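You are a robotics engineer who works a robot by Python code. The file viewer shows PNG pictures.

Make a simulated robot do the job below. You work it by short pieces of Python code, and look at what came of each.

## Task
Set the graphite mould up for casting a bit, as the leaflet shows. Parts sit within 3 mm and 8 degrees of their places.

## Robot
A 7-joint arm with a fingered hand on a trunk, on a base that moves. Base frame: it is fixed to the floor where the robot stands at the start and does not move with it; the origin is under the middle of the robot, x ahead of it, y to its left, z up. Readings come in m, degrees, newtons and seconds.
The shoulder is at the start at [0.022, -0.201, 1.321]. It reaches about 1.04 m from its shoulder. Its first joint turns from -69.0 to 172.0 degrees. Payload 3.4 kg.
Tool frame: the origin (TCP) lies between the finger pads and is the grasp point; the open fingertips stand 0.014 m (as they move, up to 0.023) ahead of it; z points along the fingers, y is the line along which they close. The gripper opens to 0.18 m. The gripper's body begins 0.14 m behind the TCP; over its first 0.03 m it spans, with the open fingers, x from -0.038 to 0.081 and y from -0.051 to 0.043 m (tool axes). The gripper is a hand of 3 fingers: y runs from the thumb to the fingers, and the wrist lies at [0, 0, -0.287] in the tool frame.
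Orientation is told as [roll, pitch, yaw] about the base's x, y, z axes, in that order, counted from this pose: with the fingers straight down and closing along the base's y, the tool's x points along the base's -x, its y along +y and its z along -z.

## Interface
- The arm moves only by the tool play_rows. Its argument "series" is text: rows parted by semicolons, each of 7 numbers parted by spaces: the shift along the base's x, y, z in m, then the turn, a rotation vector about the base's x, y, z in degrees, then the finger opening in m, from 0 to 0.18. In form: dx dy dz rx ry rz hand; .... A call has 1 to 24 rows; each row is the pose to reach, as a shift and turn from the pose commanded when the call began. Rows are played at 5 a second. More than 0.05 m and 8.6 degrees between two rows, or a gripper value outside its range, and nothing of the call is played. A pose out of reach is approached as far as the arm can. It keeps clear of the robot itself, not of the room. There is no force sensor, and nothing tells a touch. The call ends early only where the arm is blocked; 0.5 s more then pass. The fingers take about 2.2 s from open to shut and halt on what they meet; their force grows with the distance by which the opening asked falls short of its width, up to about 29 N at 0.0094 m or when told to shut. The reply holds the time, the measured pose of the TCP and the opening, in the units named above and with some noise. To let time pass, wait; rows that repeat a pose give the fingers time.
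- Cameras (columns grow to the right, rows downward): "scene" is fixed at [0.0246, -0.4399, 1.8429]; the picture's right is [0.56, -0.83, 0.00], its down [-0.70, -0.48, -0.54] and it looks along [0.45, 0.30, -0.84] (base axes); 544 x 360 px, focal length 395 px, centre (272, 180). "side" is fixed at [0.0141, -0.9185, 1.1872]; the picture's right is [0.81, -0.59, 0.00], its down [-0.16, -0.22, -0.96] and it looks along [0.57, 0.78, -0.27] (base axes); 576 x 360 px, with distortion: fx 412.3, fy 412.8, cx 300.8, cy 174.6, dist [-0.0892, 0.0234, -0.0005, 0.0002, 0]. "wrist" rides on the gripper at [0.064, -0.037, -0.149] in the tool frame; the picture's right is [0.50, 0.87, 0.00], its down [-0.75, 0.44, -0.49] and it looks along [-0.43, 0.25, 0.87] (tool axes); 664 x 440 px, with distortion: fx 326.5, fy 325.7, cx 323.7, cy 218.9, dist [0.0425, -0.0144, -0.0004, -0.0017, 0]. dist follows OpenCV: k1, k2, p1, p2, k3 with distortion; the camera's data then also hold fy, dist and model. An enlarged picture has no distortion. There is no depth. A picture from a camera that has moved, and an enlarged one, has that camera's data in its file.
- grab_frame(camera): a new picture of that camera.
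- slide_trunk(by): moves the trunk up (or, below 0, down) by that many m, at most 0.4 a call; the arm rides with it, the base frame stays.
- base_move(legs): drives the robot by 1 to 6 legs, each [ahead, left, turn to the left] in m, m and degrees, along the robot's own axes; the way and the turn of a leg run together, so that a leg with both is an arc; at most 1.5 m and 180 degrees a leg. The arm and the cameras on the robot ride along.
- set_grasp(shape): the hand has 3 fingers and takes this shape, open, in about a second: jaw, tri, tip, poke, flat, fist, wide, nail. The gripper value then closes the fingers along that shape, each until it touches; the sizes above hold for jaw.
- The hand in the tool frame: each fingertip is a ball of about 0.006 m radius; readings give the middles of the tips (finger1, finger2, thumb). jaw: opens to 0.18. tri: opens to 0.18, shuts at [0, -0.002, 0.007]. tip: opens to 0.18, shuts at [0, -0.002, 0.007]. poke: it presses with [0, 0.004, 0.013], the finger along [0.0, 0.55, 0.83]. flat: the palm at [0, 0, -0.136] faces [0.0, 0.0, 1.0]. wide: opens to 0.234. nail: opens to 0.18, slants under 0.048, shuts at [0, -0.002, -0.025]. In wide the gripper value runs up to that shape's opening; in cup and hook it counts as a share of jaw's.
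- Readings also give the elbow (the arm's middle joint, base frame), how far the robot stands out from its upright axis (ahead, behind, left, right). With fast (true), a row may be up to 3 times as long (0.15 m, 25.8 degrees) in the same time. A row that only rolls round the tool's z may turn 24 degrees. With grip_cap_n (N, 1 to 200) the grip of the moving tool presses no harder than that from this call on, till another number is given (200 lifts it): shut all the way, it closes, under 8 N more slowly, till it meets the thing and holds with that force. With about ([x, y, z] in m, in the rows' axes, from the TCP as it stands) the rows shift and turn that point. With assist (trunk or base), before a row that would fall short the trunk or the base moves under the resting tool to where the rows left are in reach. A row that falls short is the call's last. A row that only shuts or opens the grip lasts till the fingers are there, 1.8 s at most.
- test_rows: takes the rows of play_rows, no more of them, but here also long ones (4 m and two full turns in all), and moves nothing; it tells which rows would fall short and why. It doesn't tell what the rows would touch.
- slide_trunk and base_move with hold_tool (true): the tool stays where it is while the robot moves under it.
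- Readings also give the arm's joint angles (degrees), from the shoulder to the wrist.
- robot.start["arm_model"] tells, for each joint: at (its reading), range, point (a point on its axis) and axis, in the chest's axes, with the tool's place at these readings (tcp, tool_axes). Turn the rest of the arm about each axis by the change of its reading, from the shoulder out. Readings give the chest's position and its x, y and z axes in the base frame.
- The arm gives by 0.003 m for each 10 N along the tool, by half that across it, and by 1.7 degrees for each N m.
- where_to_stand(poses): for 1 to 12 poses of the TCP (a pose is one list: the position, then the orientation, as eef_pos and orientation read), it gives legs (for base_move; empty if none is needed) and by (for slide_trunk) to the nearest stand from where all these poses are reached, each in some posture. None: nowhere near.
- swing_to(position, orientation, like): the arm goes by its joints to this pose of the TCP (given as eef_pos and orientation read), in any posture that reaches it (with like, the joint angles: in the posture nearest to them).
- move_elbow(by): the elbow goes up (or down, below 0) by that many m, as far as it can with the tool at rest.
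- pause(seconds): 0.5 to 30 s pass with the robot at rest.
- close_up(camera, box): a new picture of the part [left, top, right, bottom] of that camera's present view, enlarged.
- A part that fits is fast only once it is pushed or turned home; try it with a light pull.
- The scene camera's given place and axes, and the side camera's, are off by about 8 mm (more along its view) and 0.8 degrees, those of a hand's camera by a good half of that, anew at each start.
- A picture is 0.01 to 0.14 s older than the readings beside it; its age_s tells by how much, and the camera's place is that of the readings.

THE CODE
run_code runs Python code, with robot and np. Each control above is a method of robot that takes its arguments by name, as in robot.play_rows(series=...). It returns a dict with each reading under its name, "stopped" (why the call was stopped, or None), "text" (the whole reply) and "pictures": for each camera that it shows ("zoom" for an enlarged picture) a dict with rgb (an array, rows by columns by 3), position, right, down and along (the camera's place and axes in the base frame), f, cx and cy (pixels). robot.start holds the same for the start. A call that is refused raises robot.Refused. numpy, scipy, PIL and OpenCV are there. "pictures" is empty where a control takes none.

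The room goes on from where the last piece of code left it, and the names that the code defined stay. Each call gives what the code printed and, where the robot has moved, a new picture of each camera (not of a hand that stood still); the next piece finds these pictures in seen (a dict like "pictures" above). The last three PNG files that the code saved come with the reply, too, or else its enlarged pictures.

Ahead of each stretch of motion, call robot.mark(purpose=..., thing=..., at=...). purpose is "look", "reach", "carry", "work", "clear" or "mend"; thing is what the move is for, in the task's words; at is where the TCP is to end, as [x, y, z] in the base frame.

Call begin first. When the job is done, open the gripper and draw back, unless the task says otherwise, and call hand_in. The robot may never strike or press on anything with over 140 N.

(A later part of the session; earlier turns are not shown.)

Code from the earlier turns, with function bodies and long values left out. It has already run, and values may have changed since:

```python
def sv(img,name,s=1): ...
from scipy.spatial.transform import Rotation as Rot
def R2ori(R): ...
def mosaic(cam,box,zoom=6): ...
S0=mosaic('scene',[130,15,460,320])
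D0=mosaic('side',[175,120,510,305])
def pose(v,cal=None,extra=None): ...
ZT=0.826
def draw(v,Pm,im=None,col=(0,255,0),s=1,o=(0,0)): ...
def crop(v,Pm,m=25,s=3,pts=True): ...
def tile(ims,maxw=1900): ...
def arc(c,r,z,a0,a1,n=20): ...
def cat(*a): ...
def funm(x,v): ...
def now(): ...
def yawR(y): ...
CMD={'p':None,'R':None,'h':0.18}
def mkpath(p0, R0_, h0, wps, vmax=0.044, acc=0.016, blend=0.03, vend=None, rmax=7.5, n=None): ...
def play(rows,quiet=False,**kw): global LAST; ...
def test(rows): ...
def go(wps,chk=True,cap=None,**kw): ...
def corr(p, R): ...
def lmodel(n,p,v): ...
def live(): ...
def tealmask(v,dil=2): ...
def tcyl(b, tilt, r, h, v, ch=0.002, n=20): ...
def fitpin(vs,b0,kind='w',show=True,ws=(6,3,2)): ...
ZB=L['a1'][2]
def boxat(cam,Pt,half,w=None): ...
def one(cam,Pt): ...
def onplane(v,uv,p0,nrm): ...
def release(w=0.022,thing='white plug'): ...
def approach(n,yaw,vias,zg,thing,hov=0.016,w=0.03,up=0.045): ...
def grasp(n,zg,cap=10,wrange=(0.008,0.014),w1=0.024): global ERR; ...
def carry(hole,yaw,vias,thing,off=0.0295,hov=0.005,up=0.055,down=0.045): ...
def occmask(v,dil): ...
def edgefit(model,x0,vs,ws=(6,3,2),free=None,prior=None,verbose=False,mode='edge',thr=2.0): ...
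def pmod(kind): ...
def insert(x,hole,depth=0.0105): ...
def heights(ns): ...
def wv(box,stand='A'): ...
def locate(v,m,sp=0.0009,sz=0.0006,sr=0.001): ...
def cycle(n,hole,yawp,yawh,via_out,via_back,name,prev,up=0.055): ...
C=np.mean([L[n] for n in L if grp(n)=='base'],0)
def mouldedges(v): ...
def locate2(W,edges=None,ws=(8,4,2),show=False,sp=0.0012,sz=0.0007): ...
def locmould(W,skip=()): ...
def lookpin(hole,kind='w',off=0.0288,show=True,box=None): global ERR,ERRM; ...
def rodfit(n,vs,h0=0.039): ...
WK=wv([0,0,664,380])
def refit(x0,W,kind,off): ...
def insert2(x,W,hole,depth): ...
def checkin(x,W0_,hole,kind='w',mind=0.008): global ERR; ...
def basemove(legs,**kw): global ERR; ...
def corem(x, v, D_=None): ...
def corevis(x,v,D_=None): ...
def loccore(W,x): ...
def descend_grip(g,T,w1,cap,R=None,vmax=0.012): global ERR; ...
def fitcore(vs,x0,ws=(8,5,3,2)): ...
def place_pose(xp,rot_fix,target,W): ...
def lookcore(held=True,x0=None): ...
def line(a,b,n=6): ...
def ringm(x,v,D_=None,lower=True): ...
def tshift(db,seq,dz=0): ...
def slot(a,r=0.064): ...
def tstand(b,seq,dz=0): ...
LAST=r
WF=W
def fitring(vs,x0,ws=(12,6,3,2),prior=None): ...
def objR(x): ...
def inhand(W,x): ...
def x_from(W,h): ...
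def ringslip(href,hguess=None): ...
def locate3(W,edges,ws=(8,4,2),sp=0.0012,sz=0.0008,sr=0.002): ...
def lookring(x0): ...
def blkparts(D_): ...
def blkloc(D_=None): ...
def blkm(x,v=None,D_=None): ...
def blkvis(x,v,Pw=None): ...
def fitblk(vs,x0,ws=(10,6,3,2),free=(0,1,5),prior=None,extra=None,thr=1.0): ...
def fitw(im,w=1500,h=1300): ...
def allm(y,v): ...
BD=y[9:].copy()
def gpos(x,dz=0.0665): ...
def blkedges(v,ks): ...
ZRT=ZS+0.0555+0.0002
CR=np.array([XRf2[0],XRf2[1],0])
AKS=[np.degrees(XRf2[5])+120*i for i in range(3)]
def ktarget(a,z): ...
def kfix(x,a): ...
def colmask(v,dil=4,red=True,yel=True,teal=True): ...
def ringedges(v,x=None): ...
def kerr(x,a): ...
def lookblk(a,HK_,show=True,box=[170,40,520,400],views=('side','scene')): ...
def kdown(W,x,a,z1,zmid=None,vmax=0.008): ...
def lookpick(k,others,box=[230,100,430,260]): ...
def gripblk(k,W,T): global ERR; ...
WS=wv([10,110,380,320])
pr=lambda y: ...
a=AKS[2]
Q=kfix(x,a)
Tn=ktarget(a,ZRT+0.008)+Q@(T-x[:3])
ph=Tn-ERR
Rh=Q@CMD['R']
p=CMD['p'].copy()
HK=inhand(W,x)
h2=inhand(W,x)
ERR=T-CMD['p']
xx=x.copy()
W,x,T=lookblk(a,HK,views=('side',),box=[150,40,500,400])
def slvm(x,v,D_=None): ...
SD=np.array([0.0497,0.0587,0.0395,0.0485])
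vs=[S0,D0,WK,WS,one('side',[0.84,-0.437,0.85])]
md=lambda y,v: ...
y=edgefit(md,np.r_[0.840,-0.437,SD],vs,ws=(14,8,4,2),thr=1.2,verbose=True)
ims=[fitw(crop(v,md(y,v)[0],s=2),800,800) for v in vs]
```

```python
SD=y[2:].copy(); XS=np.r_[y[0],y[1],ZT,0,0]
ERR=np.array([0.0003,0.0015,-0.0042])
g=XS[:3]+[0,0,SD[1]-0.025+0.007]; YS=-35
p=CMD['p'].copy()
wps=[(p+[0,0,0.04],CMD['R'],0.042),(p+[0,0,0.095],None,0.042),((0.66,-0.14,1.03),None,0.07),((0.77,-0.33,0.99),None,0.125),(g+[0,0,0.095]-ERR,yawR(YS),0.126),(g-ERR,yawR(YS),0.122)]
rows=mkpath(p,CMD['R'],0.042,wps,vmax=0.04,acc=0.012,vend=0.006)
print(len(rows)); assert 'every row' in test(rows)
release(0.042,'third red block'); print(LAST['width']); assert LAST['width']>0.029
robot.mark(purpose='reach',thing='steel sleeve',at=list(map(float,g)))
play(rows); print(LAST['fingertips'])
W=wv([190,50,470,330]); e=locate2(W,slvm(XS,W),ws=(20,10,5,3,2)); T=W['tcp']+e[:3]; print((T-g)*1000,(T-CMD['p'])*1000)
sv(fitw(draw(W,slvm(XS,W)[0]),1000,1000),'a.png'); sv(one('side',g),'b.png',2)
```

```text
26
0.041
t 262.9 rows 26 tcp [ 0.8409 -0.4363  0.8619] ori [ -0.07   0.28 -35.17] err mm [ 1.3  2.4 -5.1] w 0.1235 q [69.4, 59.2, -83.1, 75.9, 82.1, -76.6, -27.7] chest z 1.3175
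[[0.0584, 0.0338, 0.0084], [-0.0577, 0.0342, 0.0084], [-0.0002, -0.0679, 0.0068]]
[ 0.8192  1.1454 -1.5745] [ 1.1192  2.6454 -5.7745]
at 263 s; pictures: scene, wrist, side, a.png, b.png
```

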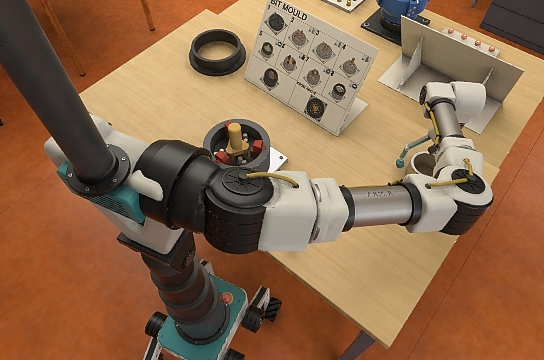

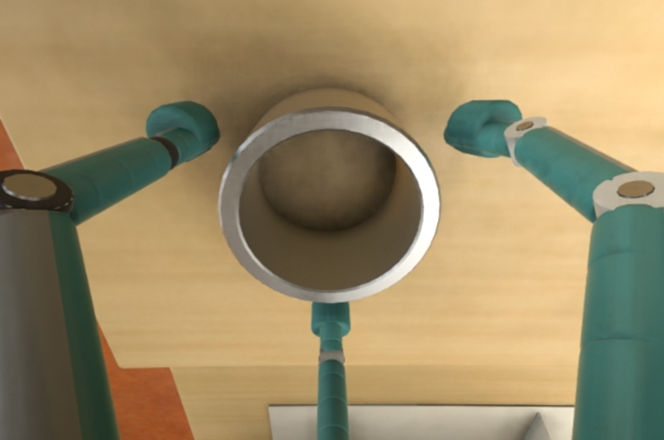

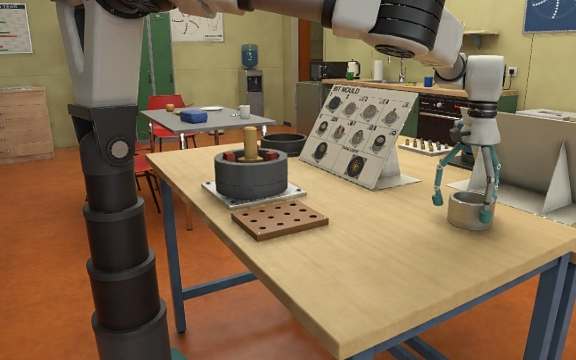

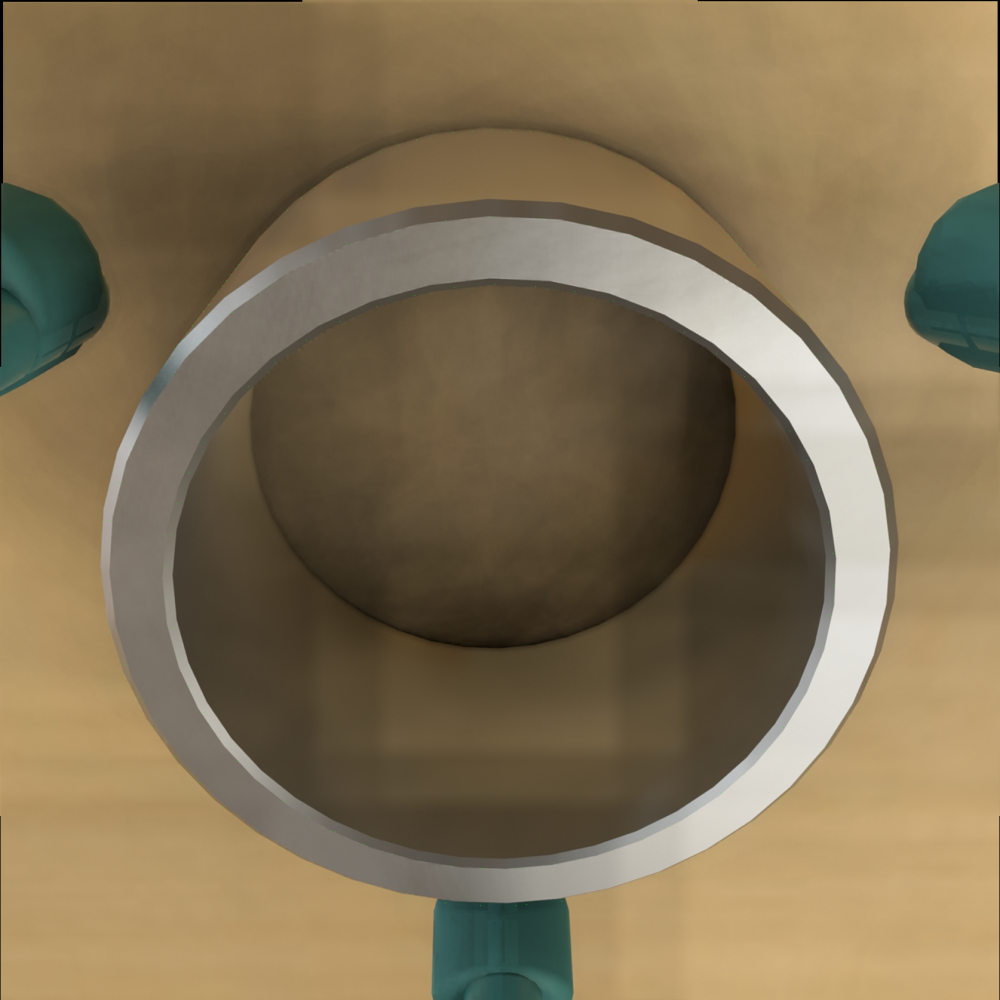

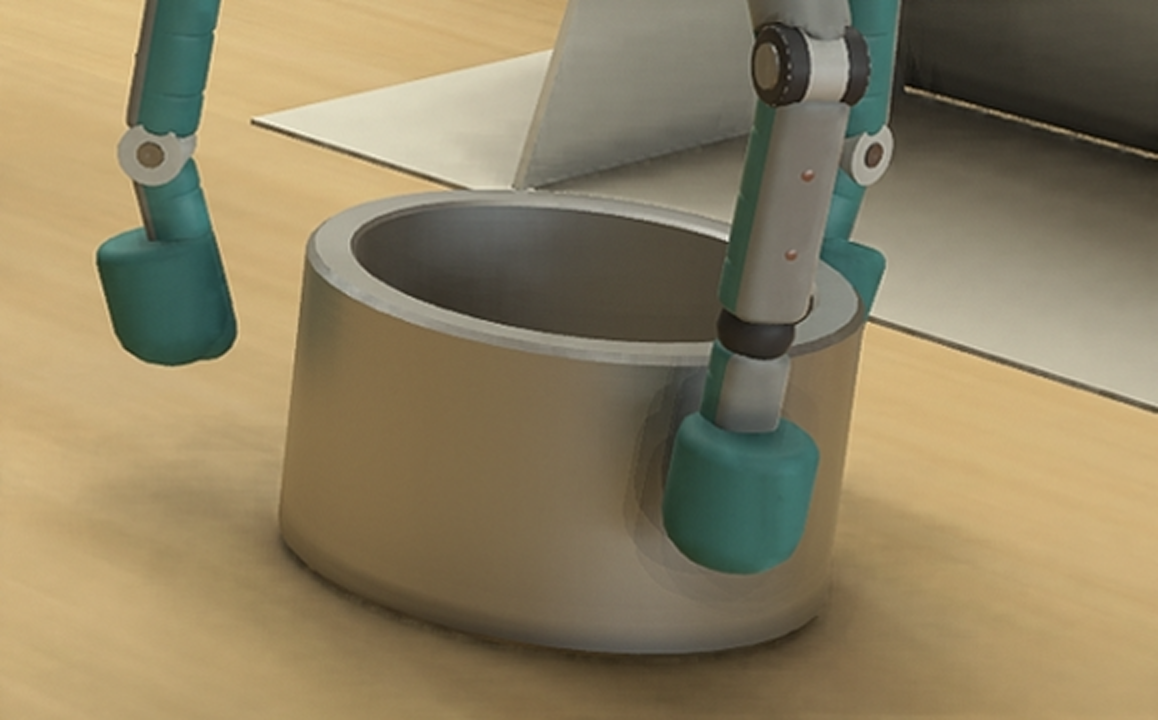

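```python
ERR=T-CMD['p']; p=CMD['p']+np.r_[(g-T)[:2],0.001]
play([(p,CMD['R'],0.112),(p,CMD['R'],0.0)],grip_cap_n=200); print(LAST['fingertips'])
def fitslv(vs,x0,ws=(12,6,3,2),prior=None,extra=None):
    for v in vs:
        tealmask(v,5 if v['cam']=='wrist' else 3)
        if extra: v['mask']=(lambda tm,vis:(lambda Pm,uv: tm(Pm,uv)&vis))(v['mask'],extra(x0,v))
    x=edgefit(lambda x,v: slvm(x,v),x0[:5],vs,ws=ws,thr=1.2,prior=prior)
    ims=[fitw(crop(v,slvm(x,v)[0],s=2),750,750) for v in vs]
    for v in vs: v.pop('mask')
    return np.r_[x,0],ims
W=wv([190,50,470,330]); D=one('side',g); x,ims=fitslv([W,D],XS); HS0=inhand(W,x); print((x[:3]-XS[:3])*1000,np.degrees(x[3:5]),HS0[0]*1000,HS0[1][:,2])
xw,_=fitslv([W],x); HSw0=inhand(W,xw); print(HSw0[0]*1000,HSw0[1][:,2])
robot.mark(purpose='carry',thing='steel sleeve',at=[float(C[0]),float(C[1]),0.947])
go([(CMD['p']+[0,0,0.03],CMD['R'])],vmax=0.012,acc=0.004,blend=0.002); print(LAST['fingertips'])
W=wv([190,50,470,330]); xw,ims=fitslv([W],x_from(W,HSw0),ws=(25,12,6,3,2)); h=inhand(W,xw); print(h[0]*1000,h[1][:,2])
D=one('side',xw[:3]+[0,0,0.04]); x,ims=fitslv([W,D],xw); print((x[:3]-XS[:3])*1000,np.degrees(x[3:5]))
sv(fitw(tile(ims+[D['rgb']])),'a.png')
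```

```text
t 264.7 rows 2 tcp [ 0.84   -0.4383  0.8644] ori [  0.13   0.28 -35.23] err mm [ 1.2  1.5 -3.7] w 0.091 q [69.3, 59.6, -83.1, 76.2, 82.2, -76.6, -27.7] chest z 1.3174
[[0.0461, 0.0266, 0.0062], [-0.0456, 0.0281, 0.0074], [0.0005, -0.0509, 0.0057]]
[ 0.8062  0.872  -0.1514] [ 0.3196 -0.2879] [-0.1385  1.3439 41.406 ] [ 0.0057 -0.0053 -1.    ]
[-0.0527  1.319  40.7594] [ 0.0014  0.0023 -1.    ]
t 267.0 rows 6 tcp [ 0.8413 -0.438   0.8926] ori [ -0.03   0.29 -35.24] err mm [ 2.5  1.8 -5.5] w 0.0909 q [71.4, 61.1, -81.7, 79.1, 82.3, -80.1, -26.6] chest z 1.3184
[[0.0448, 0.027, 0.0073], [-0.0456, 0.0281, 0.0074], [0.0005, -0.0509, 0.0057]]
[-0.1254  1.2382 40.6787] [-0.0001  0.0101 -0.9999]
[ 1.0413  0.8821 30.0052] [-0.4606  0.4894]
at 267 s; pictures: scene, wrist, side, a.png
```

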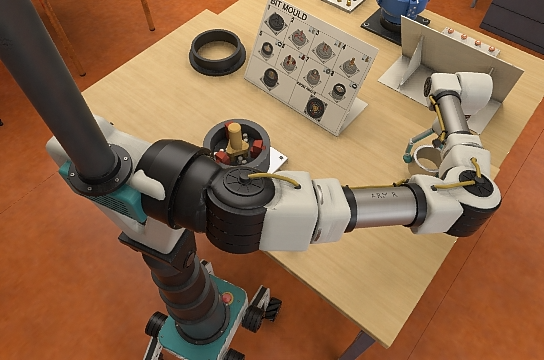

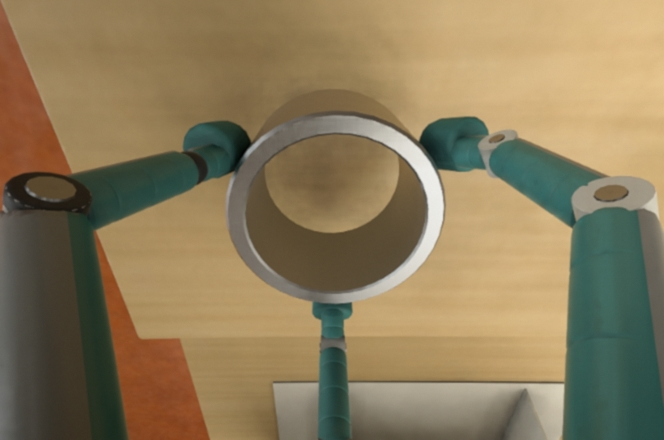

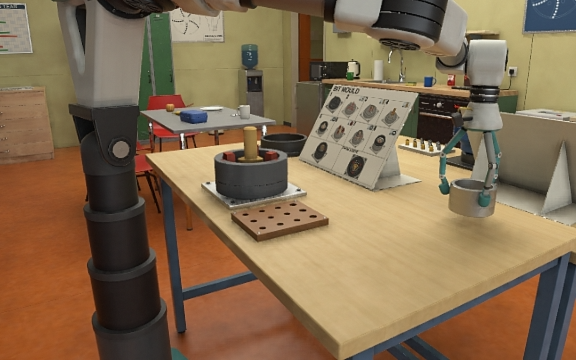

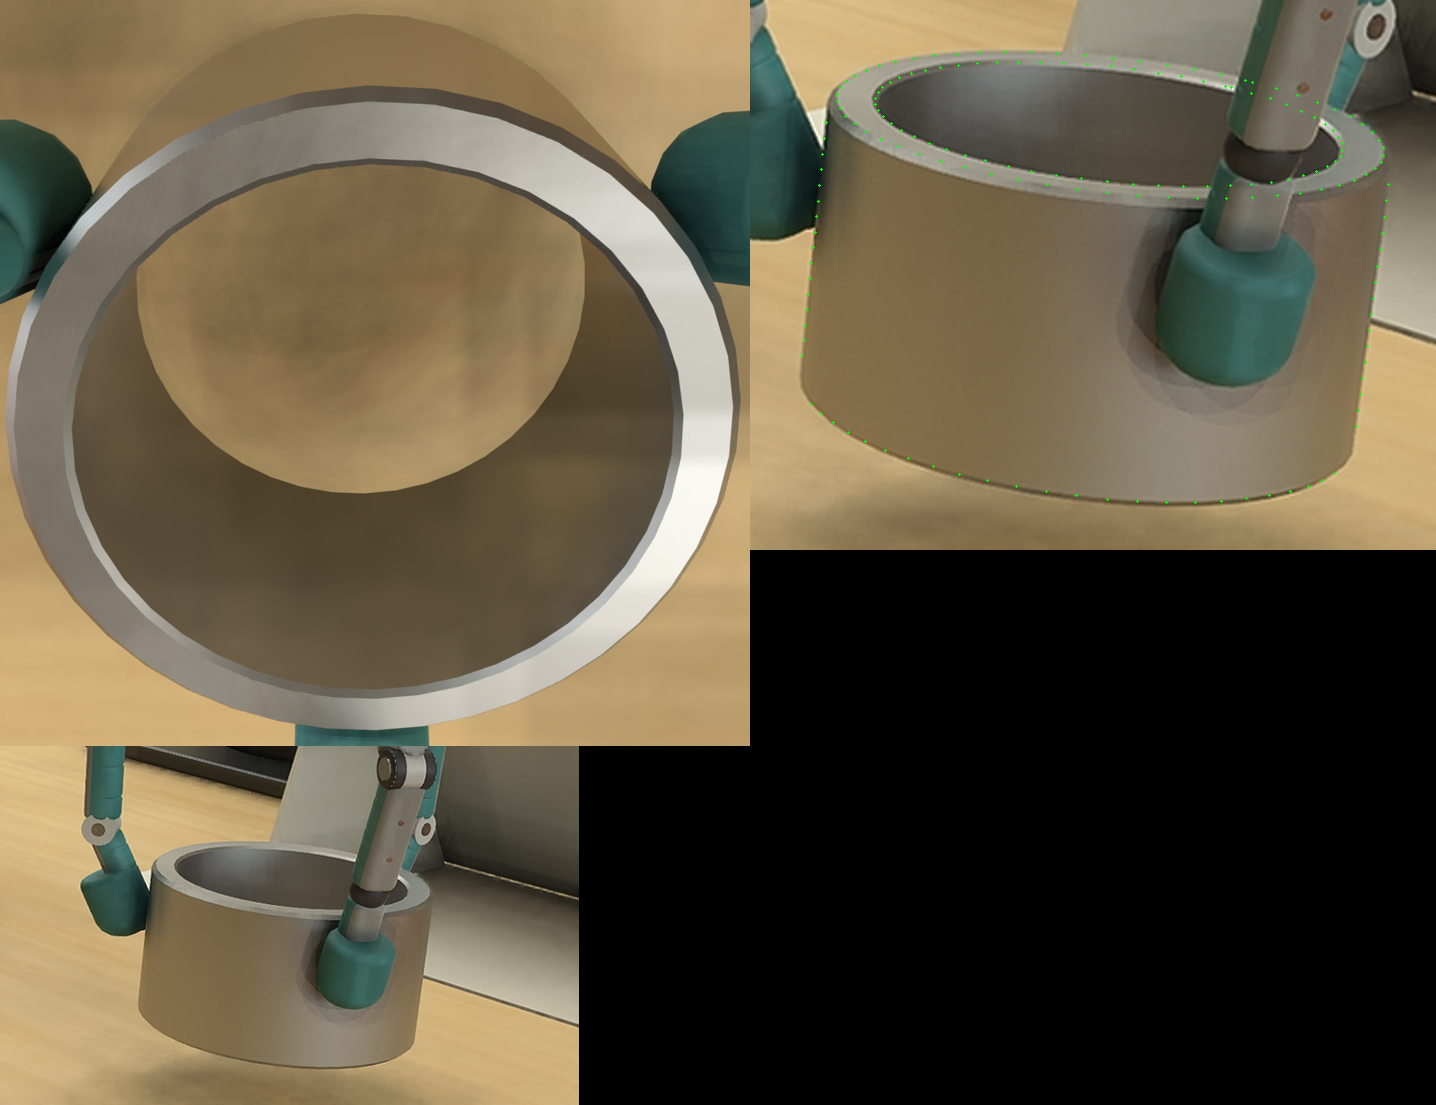

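```python
HS=inhand(W,x); ERR=np.array([0.0006,0.0018,-0.0045]); T=W['tcp']+W['adj'][:3]
Q=Rot.from_rotvec([-0.7*x[3],-0.7*x[4],0]).as_matrix(); Rh=Q@CMD['R']
top=np.r_[CR[:2],1.022]+Q@(T-x[:3])-ERR; print(top,R2ori(Rh))
p=CMD['p'].copy()
go([(p+[-0.01,0.015,0.04],None),((0.675,-0.15,1.055),Rh),(top,Rh)],vmax=0.028,acc=0.006,blend=0.03); print(LAST['fingertips'])
W=wv([150,50,510,380]); xw,ims=fitslv([W],x_from(W,HSw0),ws=(25,12,6,3,2)); h=inhand(W,xw); print(h[0]*1000,h[1][:,2],(xw[:3]-CR)*1000)
sv(fitw(W['rgb'],1100,1100),'a.png')
assert abs(LAST['width']-0.091)<0.004 and abs(h[0][2]-0.0407)<0.003 and np.linalg.norm((xw[:3]-CR)[:2])<0.006
go([(CMD['p']+[0,0,0.947-xw[2]],CMD['R'])],vmax=0.018,acc=0.005,blend=0.002); print(LAST['fingertips'])
W=wv([130,30,530,380]); sv(fitw(W['rgb'],1100,1100),'a.png')
D=mosaic('side',[200,110,305,190]); sv(D,'b.png',2)
```

```text
[0.5506 0.0513 1.0672] [  0.4606  -0.0957 -35.0004]
t 273.9 rows 27 tcp [0.5523 0.0537 1.062 ] ori [  0.31   0.03 -35.24] err mm [ 1.7  2.4 -5.2] w 0.0908 q [86.5, 26.4, -79.7, 131.0, 92.5, -98.8, 59.9] chest z 1.3154
[[0.0447, 0.0277, 0.0065], [-0.0456, 0.0281, 0.0074], [-0.0001, -0.0496, 0.006]]
[-0.2928  1.6079 41.0988] [-0.0057  0.0036 -1.    ] [   0.7336    0.1694 1021.3859]
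t 275.9 rows 8 tcp [0.552  0.0532 0.9876] ori [  0.26   0.08 -35.25] err mm [ 1.4  1.9 -5.2] w 0.0907 q [79.9, 26.9, -86.9, 130.8, 81.4, -94.8, 58.6] chest z 1.3158
[[0.0449, 0.0263, 0.0068], [-0.0456, 0.0281, 0.0074], [-0.0001, -0.0496, 0.006]]
at 276 s; pictures: scene, wrist, side, a.png, b.png
```

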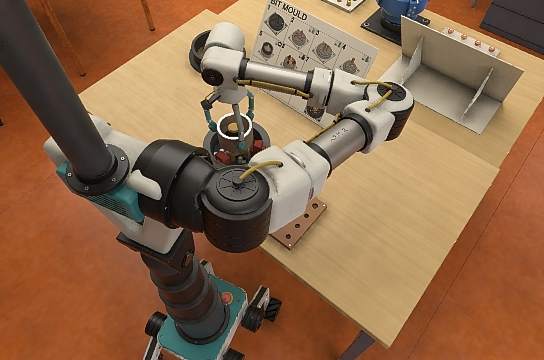

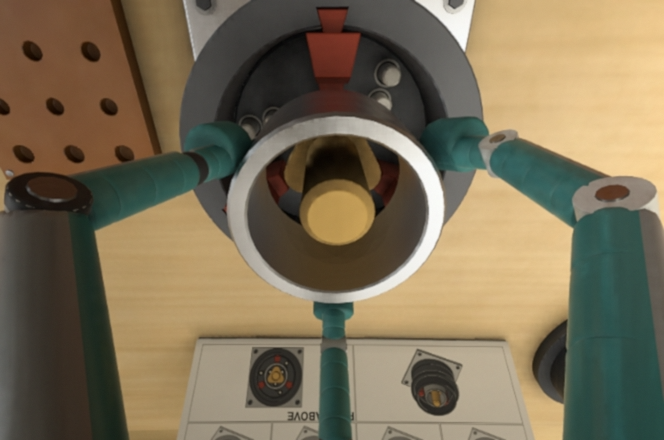

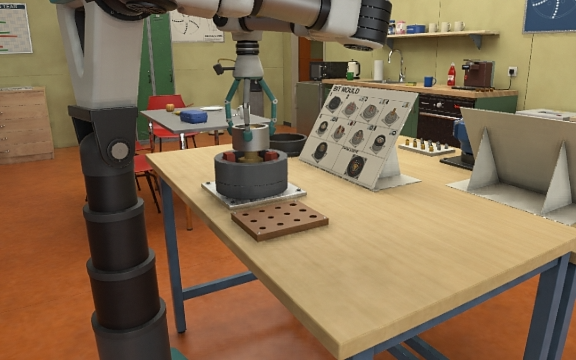

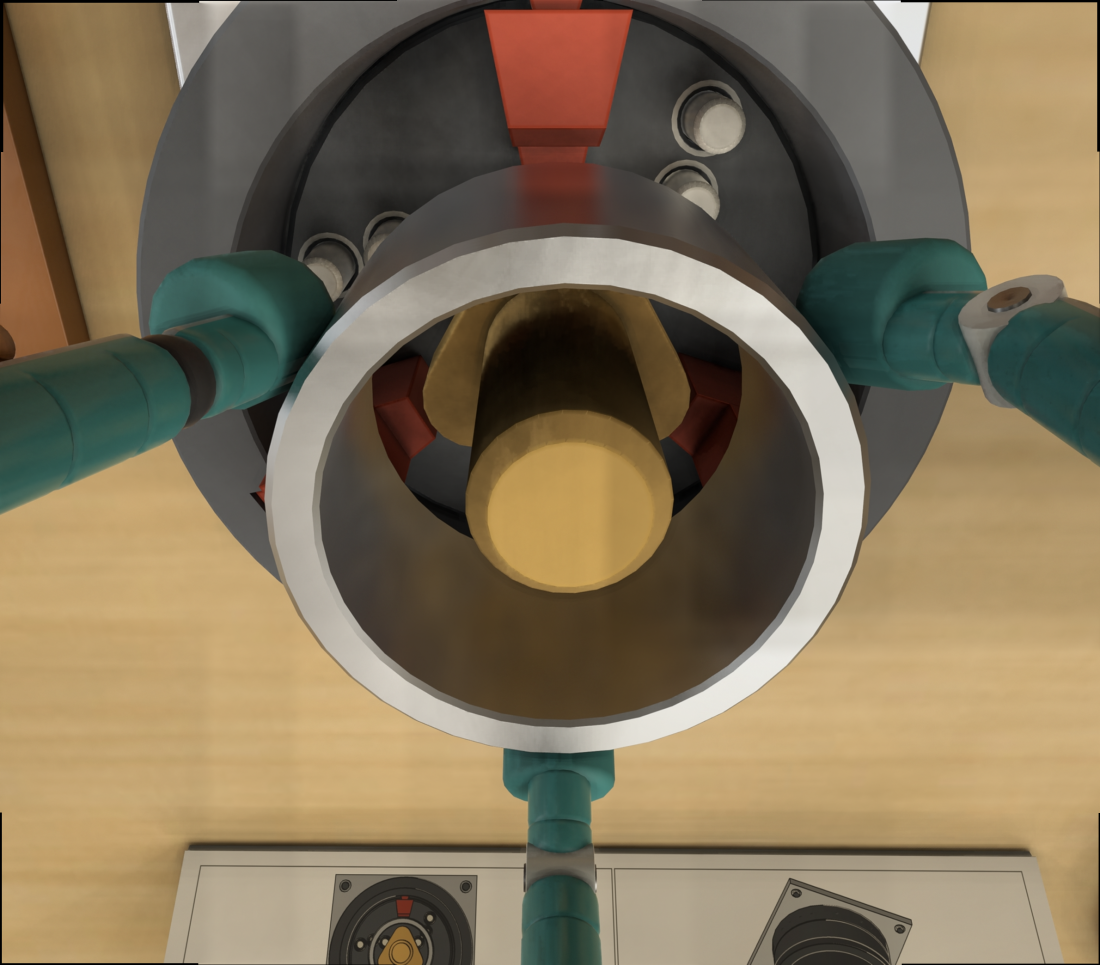

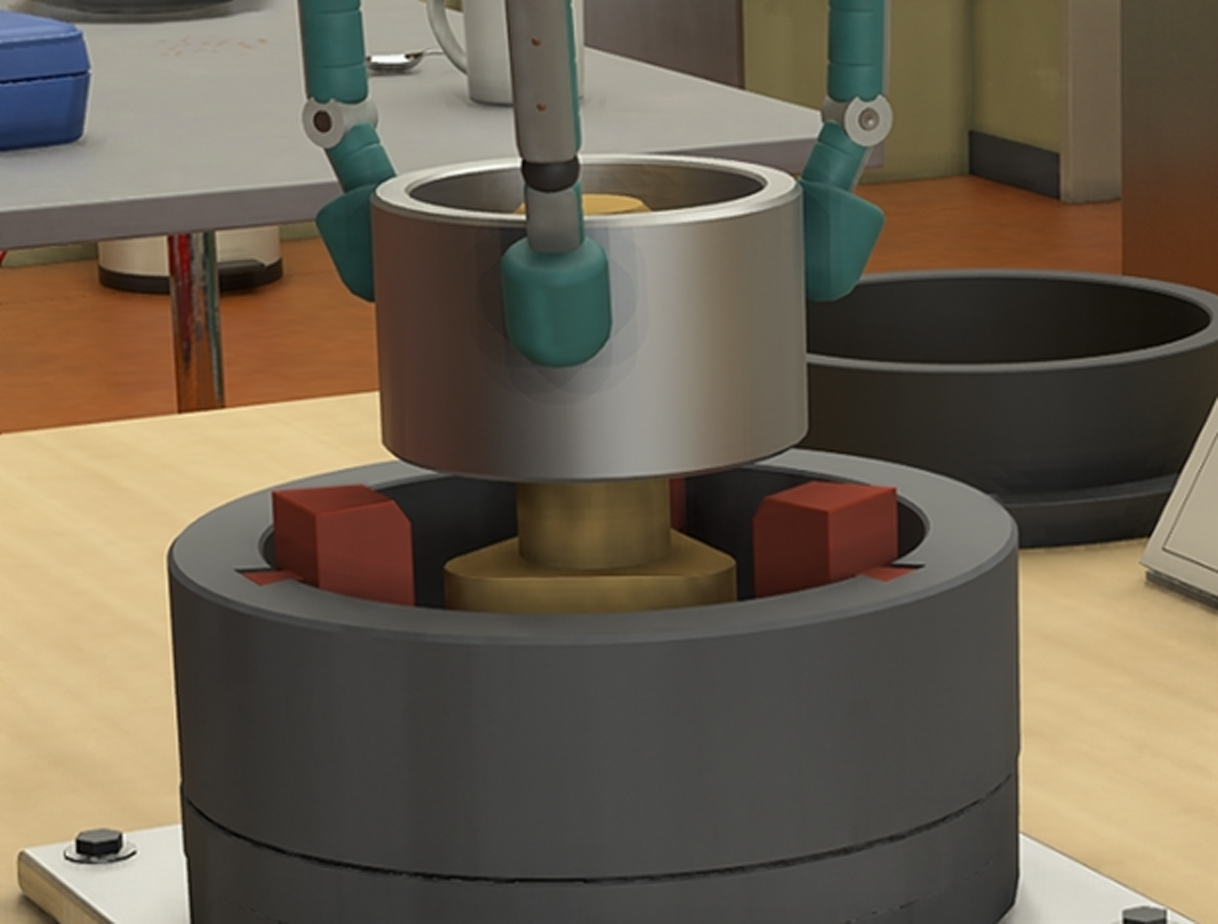

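```python
def hidebyslv(Pm,v,x):
    cp=pose(v)[0]; ok=np.ones(len(Pm),bool); d=cp-Pm; d/=np.linalg.norm(d,axis=1)[:,None]
    for s in np.linspace(0.001,0.2,200):
        q=Pm+s*d; r_=np.linalg.norm(q[:,:2]-x[:2],axis=1); ok&=~((r_<0.052)&(q[:,2]>x[2]-0.001)&(q[:,2]<x[2]+SD[1]+0.001))
    return ok
def lookslv(W,D,x0,Sx=None):
    for ws in((20,10,5),(4,2)):
        Pm,Tm=ringedges(W); ok=hidebyslv(Pm,W,x0); 
        e=(locate2 if ws[0]>5 else locate3)(W,(Pm[ok],Tm[ok]),ws=ws)
    T=W['tcp']+e[:3]; print('ERR',((T-CMD['p'])*1000).round(2),np.degrees(e[3:]).round(2))
    xw,_=fitslv([W],x_from(W,HSw0),ws=(20,10,5,3,2)); print('wrist',((xw[:3]-CR-[0,0,ZL])*1000).round(2),np.degrees(xw[3:5]).round(2),inhand(W,xw)[0]*1000)
    x,ims=fitslv([W,D]+([Sx] if Sx else []),xw,ws=(6,3,2)); print('all',((x[:3]-CR-[0,0,ZL])*1000).round(2),np.degrees(x[3:5]).round(2))
    return x,T,ims
ZL=ZB+BD[5]
Sx=one('scene',np.r_[C[:2],0.975])
x,T,ims=lookslv(W,D,np.r_[CR[:2],0.947,0,0,0],Sx)
sv(fitw(tile(ims)),'a.png')
for a_ in AKS:
    x0=np.r_[ktarget(a_,ZB),0,0,np.radians(a_)]
    def ex(xk,v):
        Pm=blkm(xk)[0]; cp=pose(v)[0]; ok=hidebyslv(Pm,v,x); d=cp-Pm; d/=np.linalg.norm(d,axis=1)[:,None]
        for s in np.linspace(0.0,0.25,250):
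            q=Pm+s*d; r_=np.linalg.norm(q[:,:2]-CR[:2],axis=1)
            ok&=~((r_<0.0205)&(q[:,2]<1.002)); ok&=~((r_>0.0768)&(r_<0.101)&(q[:,2]<ZRT+0.001)); ok&=~((r_<0.036)&(q[:,2]<0.92))
        return ok
    if a_>100:
        xk,_=fitblk([W,D],x0,ws=(6,3,2),free=(0,1,2,5),prior=lambda y:(y-x0)/np.r_[[0.001]*3,[0.02]*3],extra=ex); kerr(xk,a_)
```

```text
ERR [ 0.72  1.81 -5.3 ] [-0.05  0.04 -0.  ]
wrist [ 0.35  0.14 39.39] [0.19 0.17] [-0.0969  1.7248 41.3623]
all [ 0.37  0.04 39.31] [0.05 0.3 ]
radial -0.84 lateral -0.17 above floor 0.23 | lean out 0.00 lean lat 0.00 yaw -0.31
radial -0.26 lateral -0.15 above floor 0.29 | lean out 0.00 lean lat 0.00 yaw -0.59
at 276 s; pictures: a.png
```

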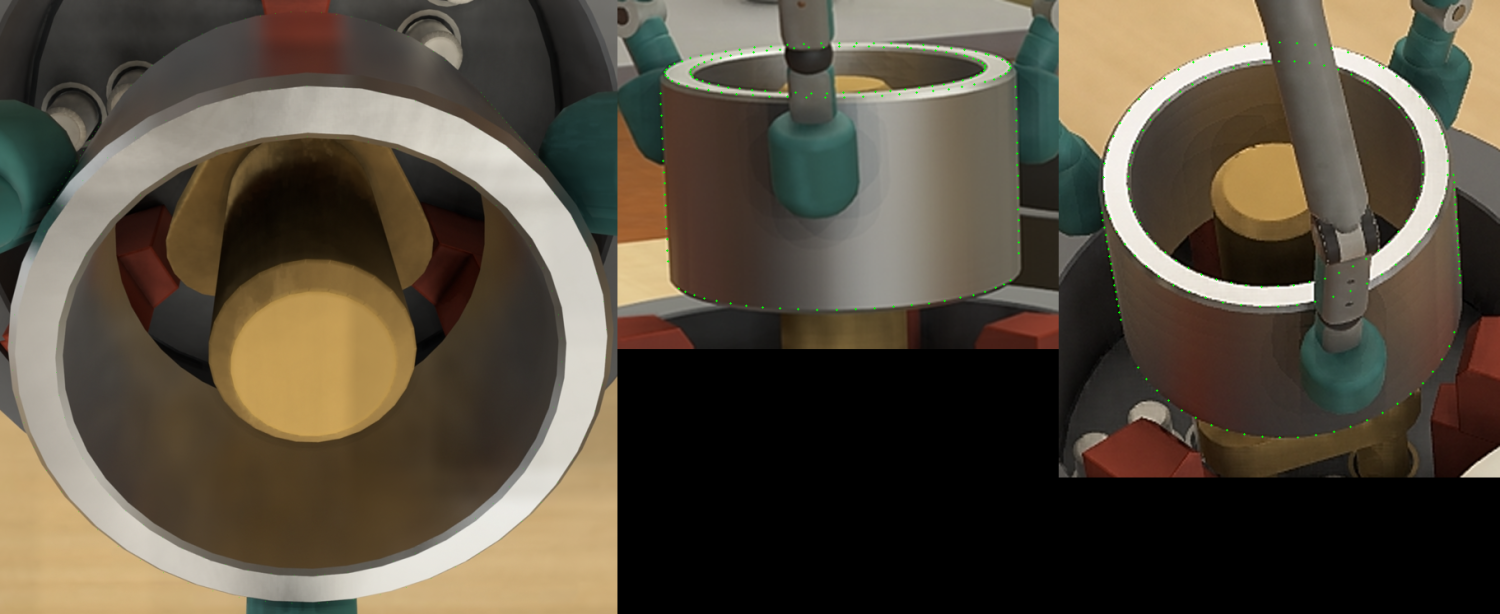

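```python
ERR=T-CMD['p']
Q=Rot.from_rotvec([-0.8*x[3],-0.8*x[4],0]).as_matrix()
p1,R1=place_pose(x[:3],Q,CR+[0.0002,0,ZL-0.0003],W)
go([(p1+[0,0,0.033],R1),(p1,R1)],vmax=0.007,acc=0.003,blend=0.002); print(LAST['fingertips'])
W=wv([110,20,550,380]); D=mosaic('side',[200,110,305,190]); Sx=one('scene',np.r_[C[:2],0.95])
def exs(x,v):
    Pm=slvm(x,v)[0]; cp=pose(v)[0]; ok=np.ones(len(Pm),bool); d=cp-Pm; d/=np.linalg.norm(d,axis=1)[:,None]
    for s in np.linspace(0.0,0.25,250):
        q=Pm+s*d; r_=np.linalg.norm(q[:,:2]-CR[:2],axis=1)
        ok&=~((r_<0.0205)&(q[:,2]<1.002)); ok&=~((r_>0.0768)&(r_<0.101)&(q[:,2]<ZRT+0.001))
    return ok
x,T,ims=lookslv(W,D,np.r_[CR[:2],ZL,0,0,0],Sx)
x,ims=fitslv([W,D,Sx],x,ws=(4,2),extra=exs); print(((x[:3]-CR-[0,0,ZL])*1000).round(2),np.degrees(x[3:5]).round(2))
sv(fitw(W['rgb'],1100,1100),'a.png'); sv(D,'b.png',2)
```

```text
t 277.7 rows 8 tcp [0.5513 0.0558 0.9488] ori [  0.31   0.02 -35.16] err mm [ 1.1  4.6 -4.4] w 0.0907 q [76.3, 26.9, -90.8, 129.5, 75.3, -92.5, 57.7] chest z 1.3187
[[0.0446, 0.0279, 0.0067], [-0.0456, 0.0281, 0.0074], [-0.0001, -0.0496, 0.006]]
ERR [-0.    2.51 -3.18] [-0.06  0.05  0.  ]
wrist [-0.55  0.97  1.57] [0.57 0.17] [-0.1232  1.905  41.6806]
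all [-0.44  0.95  1.34] [ 0.5  -0.04]
[-0.46  0.91  1.31] [ 0.48 -0.01]
at 278 s; pictures: scene, wrist, side, a.png, b.png
```

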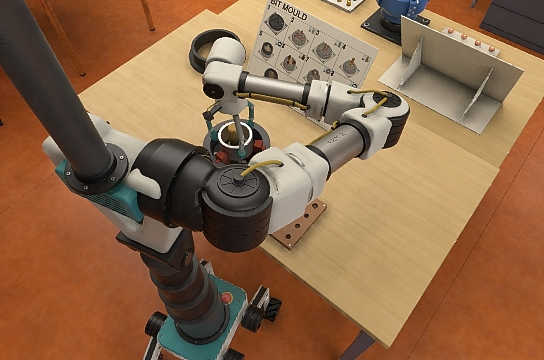

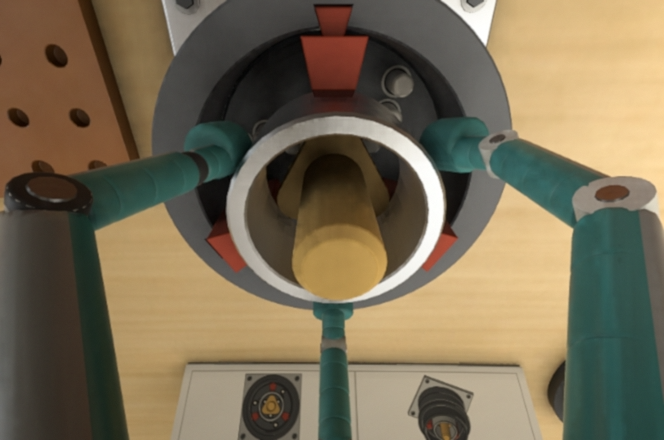

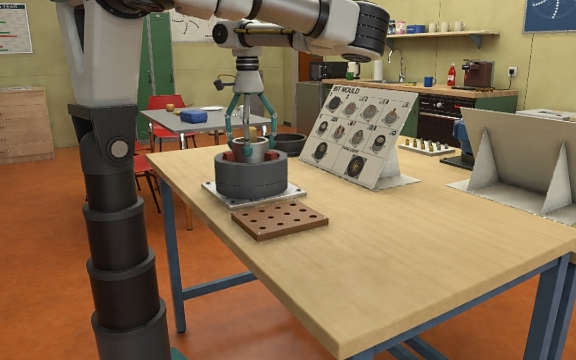

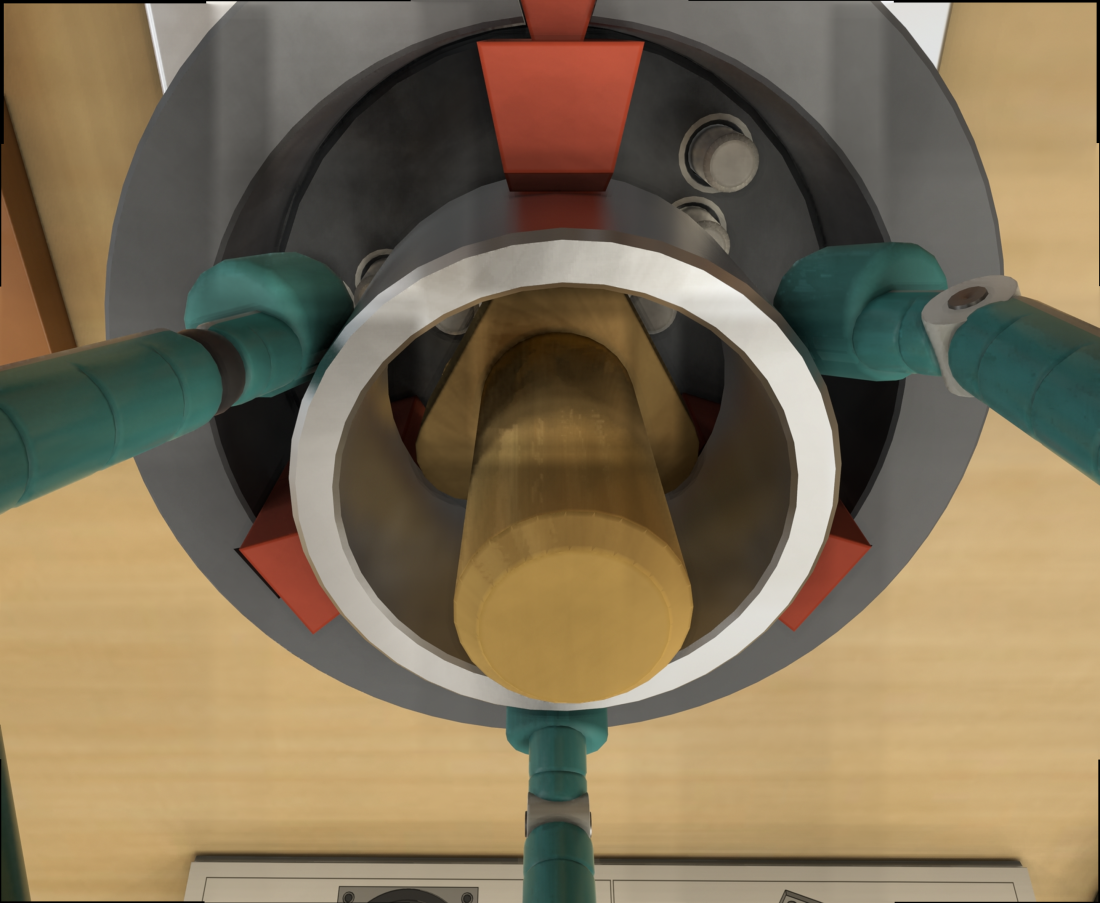

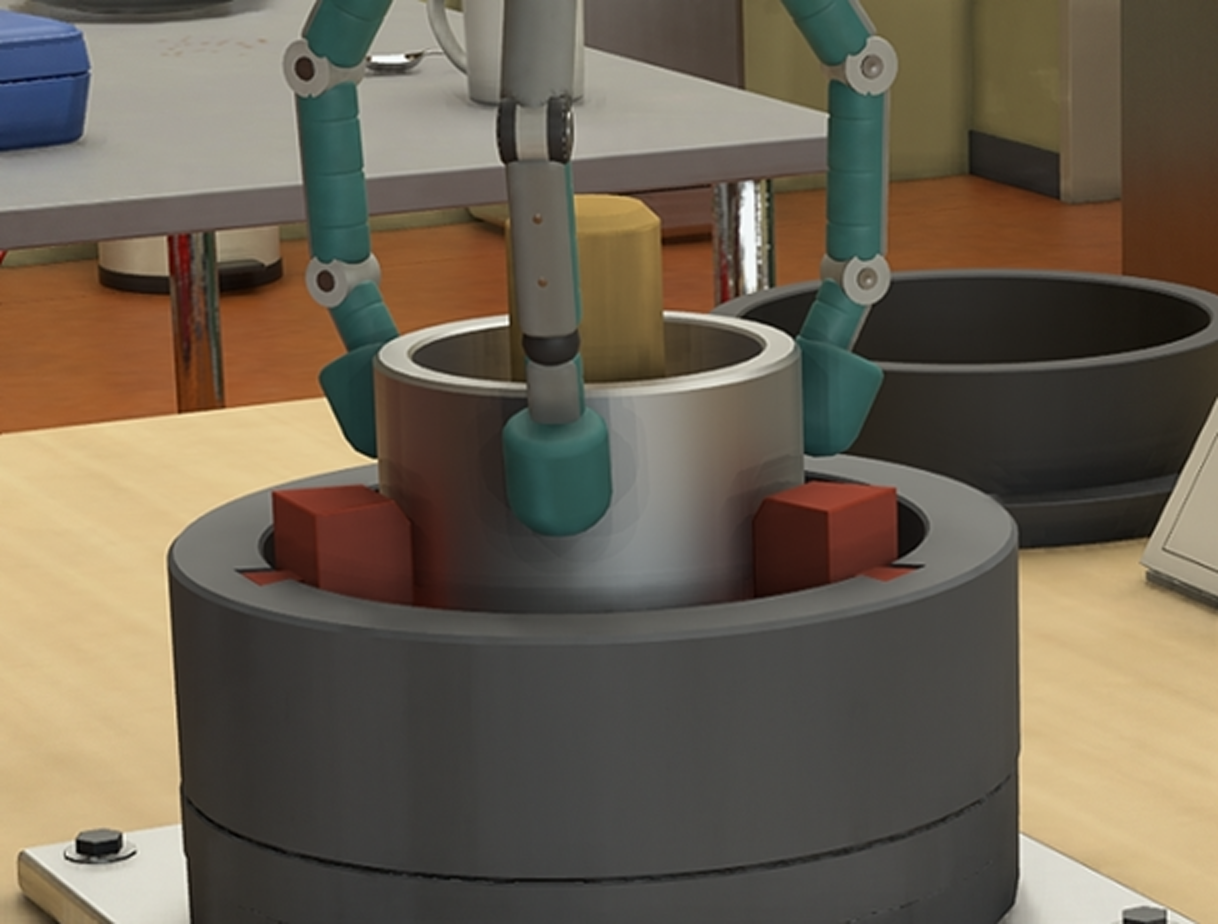

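```python
XSn=x.copy(); Wn=W; Tn_=T.copy()
vs=[S0,D0,WF]
for v in vs: tealmask(v,5)
y0=np.r_[0.904,0.425,0.092,ZT,ZT+0.056,ZT+0.015,0.1083,0.0814]
yf=edgefit(funm,y0,vs,ws=(12,6,3,2),free=[0,1,2,4,5,6,7],thr=1.0,verbose=True); print(yf,yf[4]-ZT,yf[5]-ZT)
sv(fitw(tile([fitw(crop(v,funm(yf,v)[0],s=2,m=60),900,900) for v in vs],1900)),'a.png')
for v in vs: v.pop('mask')
HEAD=LAST['robot x, y, heading'][2]; print(LAST['robot x, y, heading'],LAST['stands out'])
F=yf[:2]
def legclear(b):
    c,s=np.cos(np.radians(b[2])),np.sin(np.radians(b[2])); d=np.array([0.49,0.66])-b[:2]; a_,l_=c*d[0]+s*d[1],-s*d[0]+c*d[1]
    return np.hypot(max(a_-0.33,0),max(abs(l_)-0.26,0))-0.03
res=[]
for hd in (10,20,30,40):
    for bx in (0.08,0.12,0.16,0.20):
        for by in (0.30,0.35,0.40,0.45):
            b=np.array([bx,by,hd]); c,s=np.cos(np.radians(hd)),np.sin(np.radians(hd)); S=b[:2]+[c*0.022+s*0.201,s*0.022-c*0.201]
            dF,dC=np.linalg.norm(S-F),np.linalg.norm(S-C[:2])
            if dF<0.725 and dC>0.35 and legclear(b)>0.04:
                seq=[((*F,0.86),-60),((*F,0.96),-60),((0.72,0.25,1.05),-60),((*C[:2],1.07),-60),((*C[:2],0.955),-60)]
                print(b,S.round(3),round(dF,3),round(dC,3),round(legclear(b),3),tstand(b,seq)[:90])
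```

```text
n 811 med 0.4269059592607708
[0.9033 0.424  0.0924 0.8217 0.8778 0.8367 0.1085 0.0815] 0.05616331554156395 0.015085443215285044
[0.1681, -0.0353, 10.2] [0.477, 0.285, 0.26, 0.412]
[ 0.12  0.4  20.  ] [0.209 0.219] 0.724 0.379 0.077 every row is in reach
[ 0.12  0.45 20.  ] [0.209 0.269] 0.711 0.404 0.06 every row is in reach
[ 0.08  0.45 30.  ] [0.2   0.287] 0.717 0.422 0.1 every row is in reach
[ 0.12  0.4  30.  ] [0.24  0.237] 0.69 0.361 0.09 every row is in reach
[ 0.12  0.45 30.  ] [0.24  0.287] 0.678 0.389 0.065 every row is in reach
[ 0.08  0.35 40.  ] [0.226 0.21 ] 0.71 0.361 0.153 every row is in reach
[ 0.08  0.4  40.  ] [0.226 0.26 ] 0.697 0.385 0.121 every row is in reach
[ 0.08  0.45 40.  ] [0.226 0.31 ] 0.687 0.414 0.089 every row is in reach
[ 0.12  0.4  40.  ] [0.266 0.26 ] 0.658 0.352 0.091 every row is in reach
[ 0.12  0.45 40.  ] [0.266 0.31 ] 0.647 0.383 0.058 every row is in reach
at 278 s; pictures: scene, wrist, side, a.png
```

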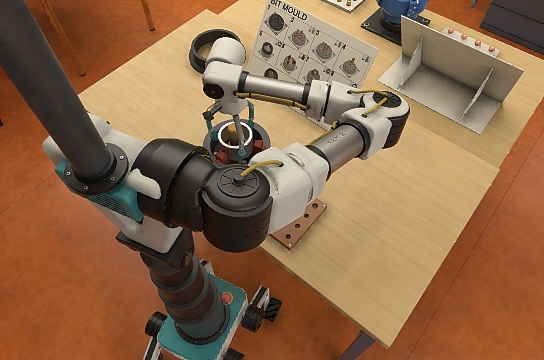

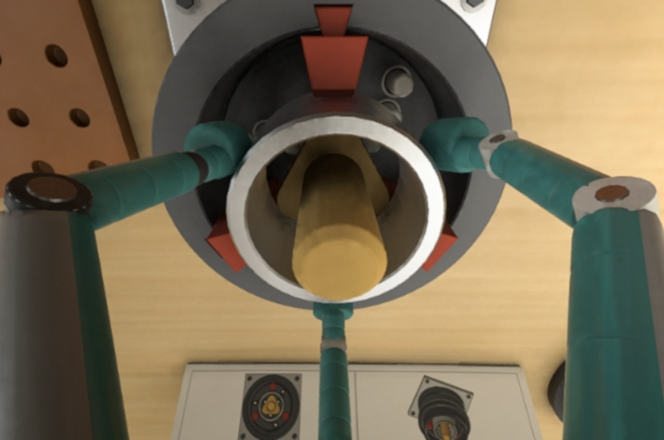

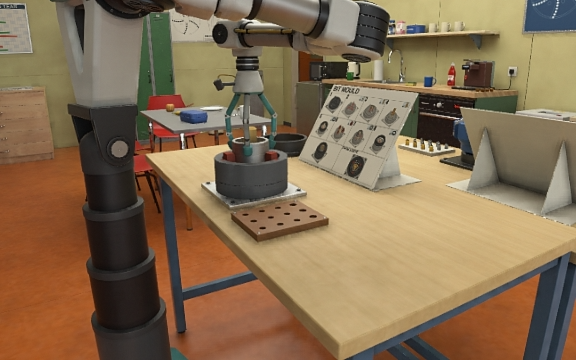

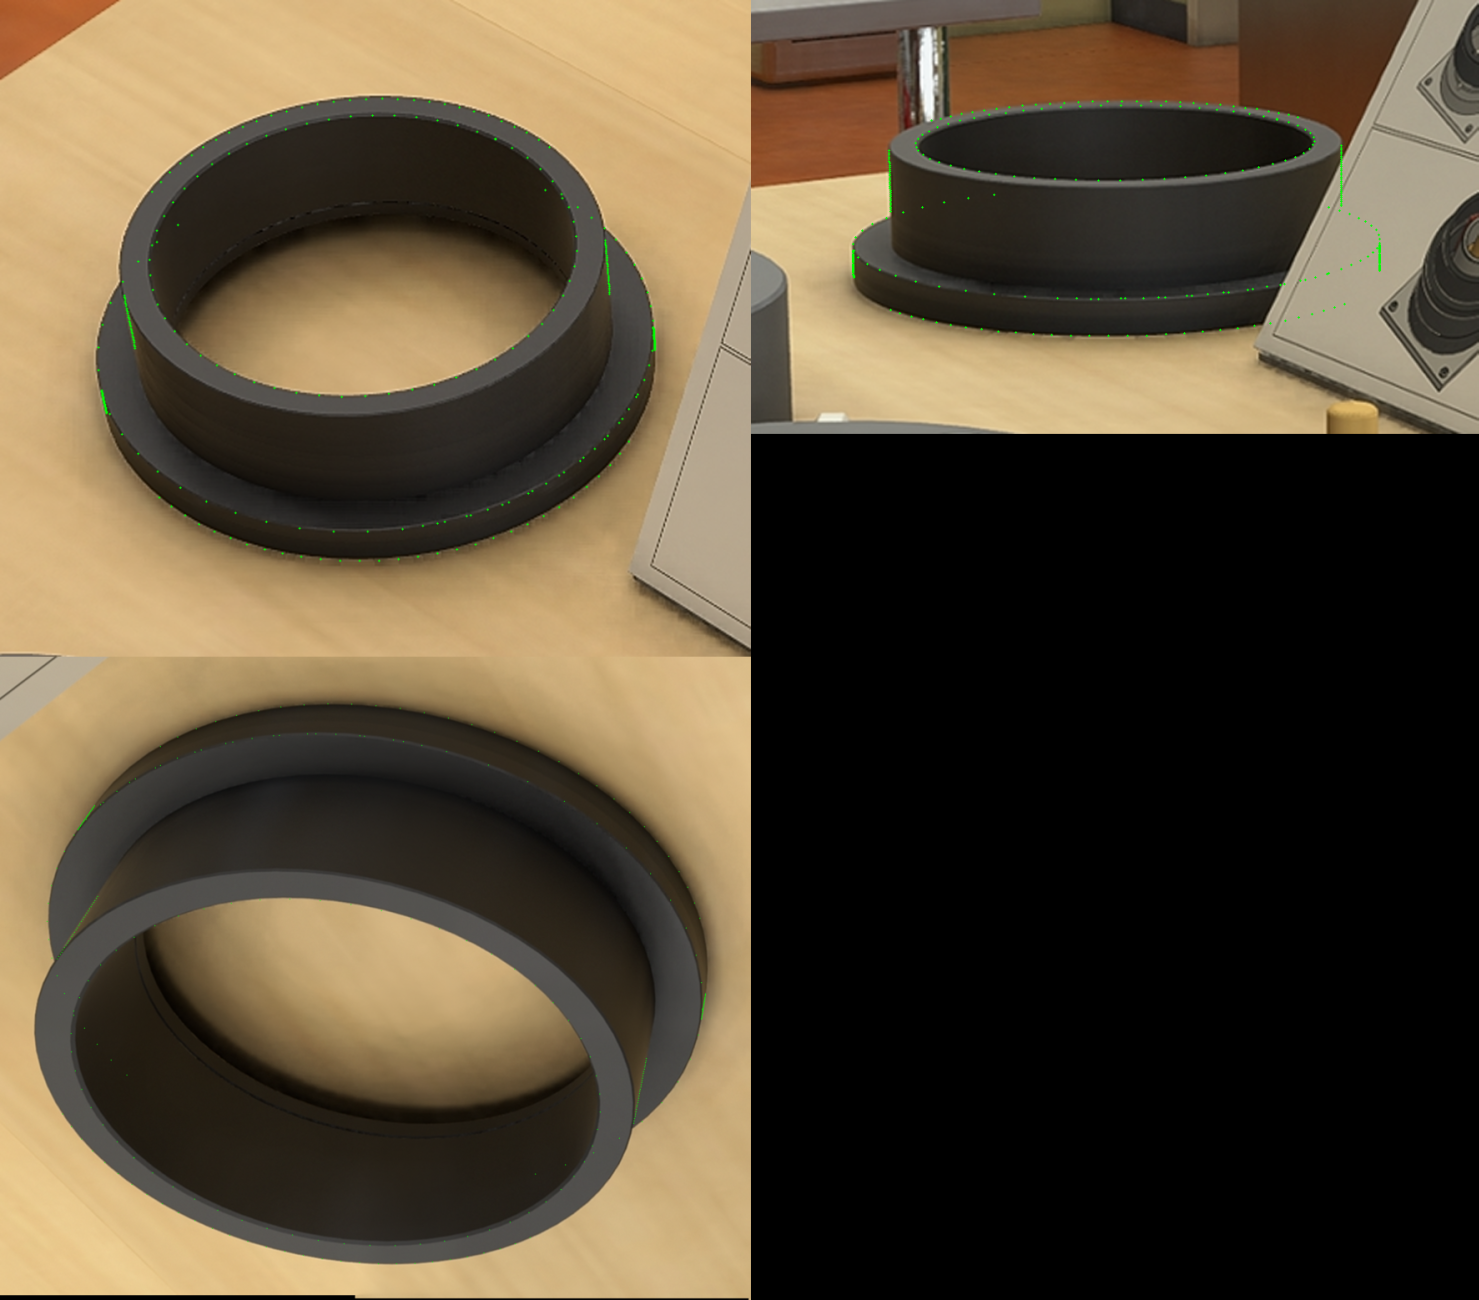

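```python
XF=np.r_[yf[0],yf[1],ZT,0,0,0]
ERR=Tn_-CMD['p']
p=CMD['p']+[0.0005,-0.0008,-0.0014]; Rn=Rot.from_rotvec([-0.6*XSn[3],-0.6*XSn[4],0]).as_matrix()@CMD['R']
play([(p,Rn,0.0)],quiet=True)
release(0.116,'steel sleeve'); print(LAST['width']); assert LAST['width']>0.106
robot.mark(purpose='clear',thing='steel sleeve',at=[float(C[0]),float(C[1]),1.055])
go([(p+[0,0,0.04],None,0.13),(p+[0,0,0.11],yawR(-35),0.16)],vmax=0.03,acc=0.012,blend=0.002)
W=wv([170,20,490,330]); D=mosaic('side',[200,110,305,190]); Sx=one('scene',np.r_[C[:2],0.95])
x0=np.r_[CR[:2],ZL,0,0,0]
for ws in((20,10,5),(4,2)):
    Pm,Tm=ringedges(W); ok=hidebyslv(Pm,W,x0); e=(locate2 if ws[0]>5 else locate3)(W,(Pm[ok],Tm[ok]),ws=ws)
print('ERR',(W['tcp']+e[:3]-CMD['p'])*1000)
XSf,ims=fitslv([W,D,Sx],x0,ws=(10,5,3,2),extra=exs); print(((XSf[:3]-CR-[0,0,ZL])*1000).round(2),np.degrees(XSf[3:5]).round(2))
sv(fitw(W['rgb'],1100,1100),'a.png'); sv(D,'b.png',2)
```

```text
0.1173
t 281.5 rows 6 tcp [0.5523 0.0536 1.0566] ori [ -0.09   0.   -35.14] err mm [ 1.5  3.1 -5.1] w 0.1621 q [85.7, 26.3, -80.8, 130.6, 91.4, -98.4, 59.3] chest z 1.32
ERR [ 1.0443  1.286  -3.962 ]
[0.76 0.86 0.96] [ 0.22 -0.15]
at 281 s; pictures: scene, wrist, side, a.png, b.png
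```

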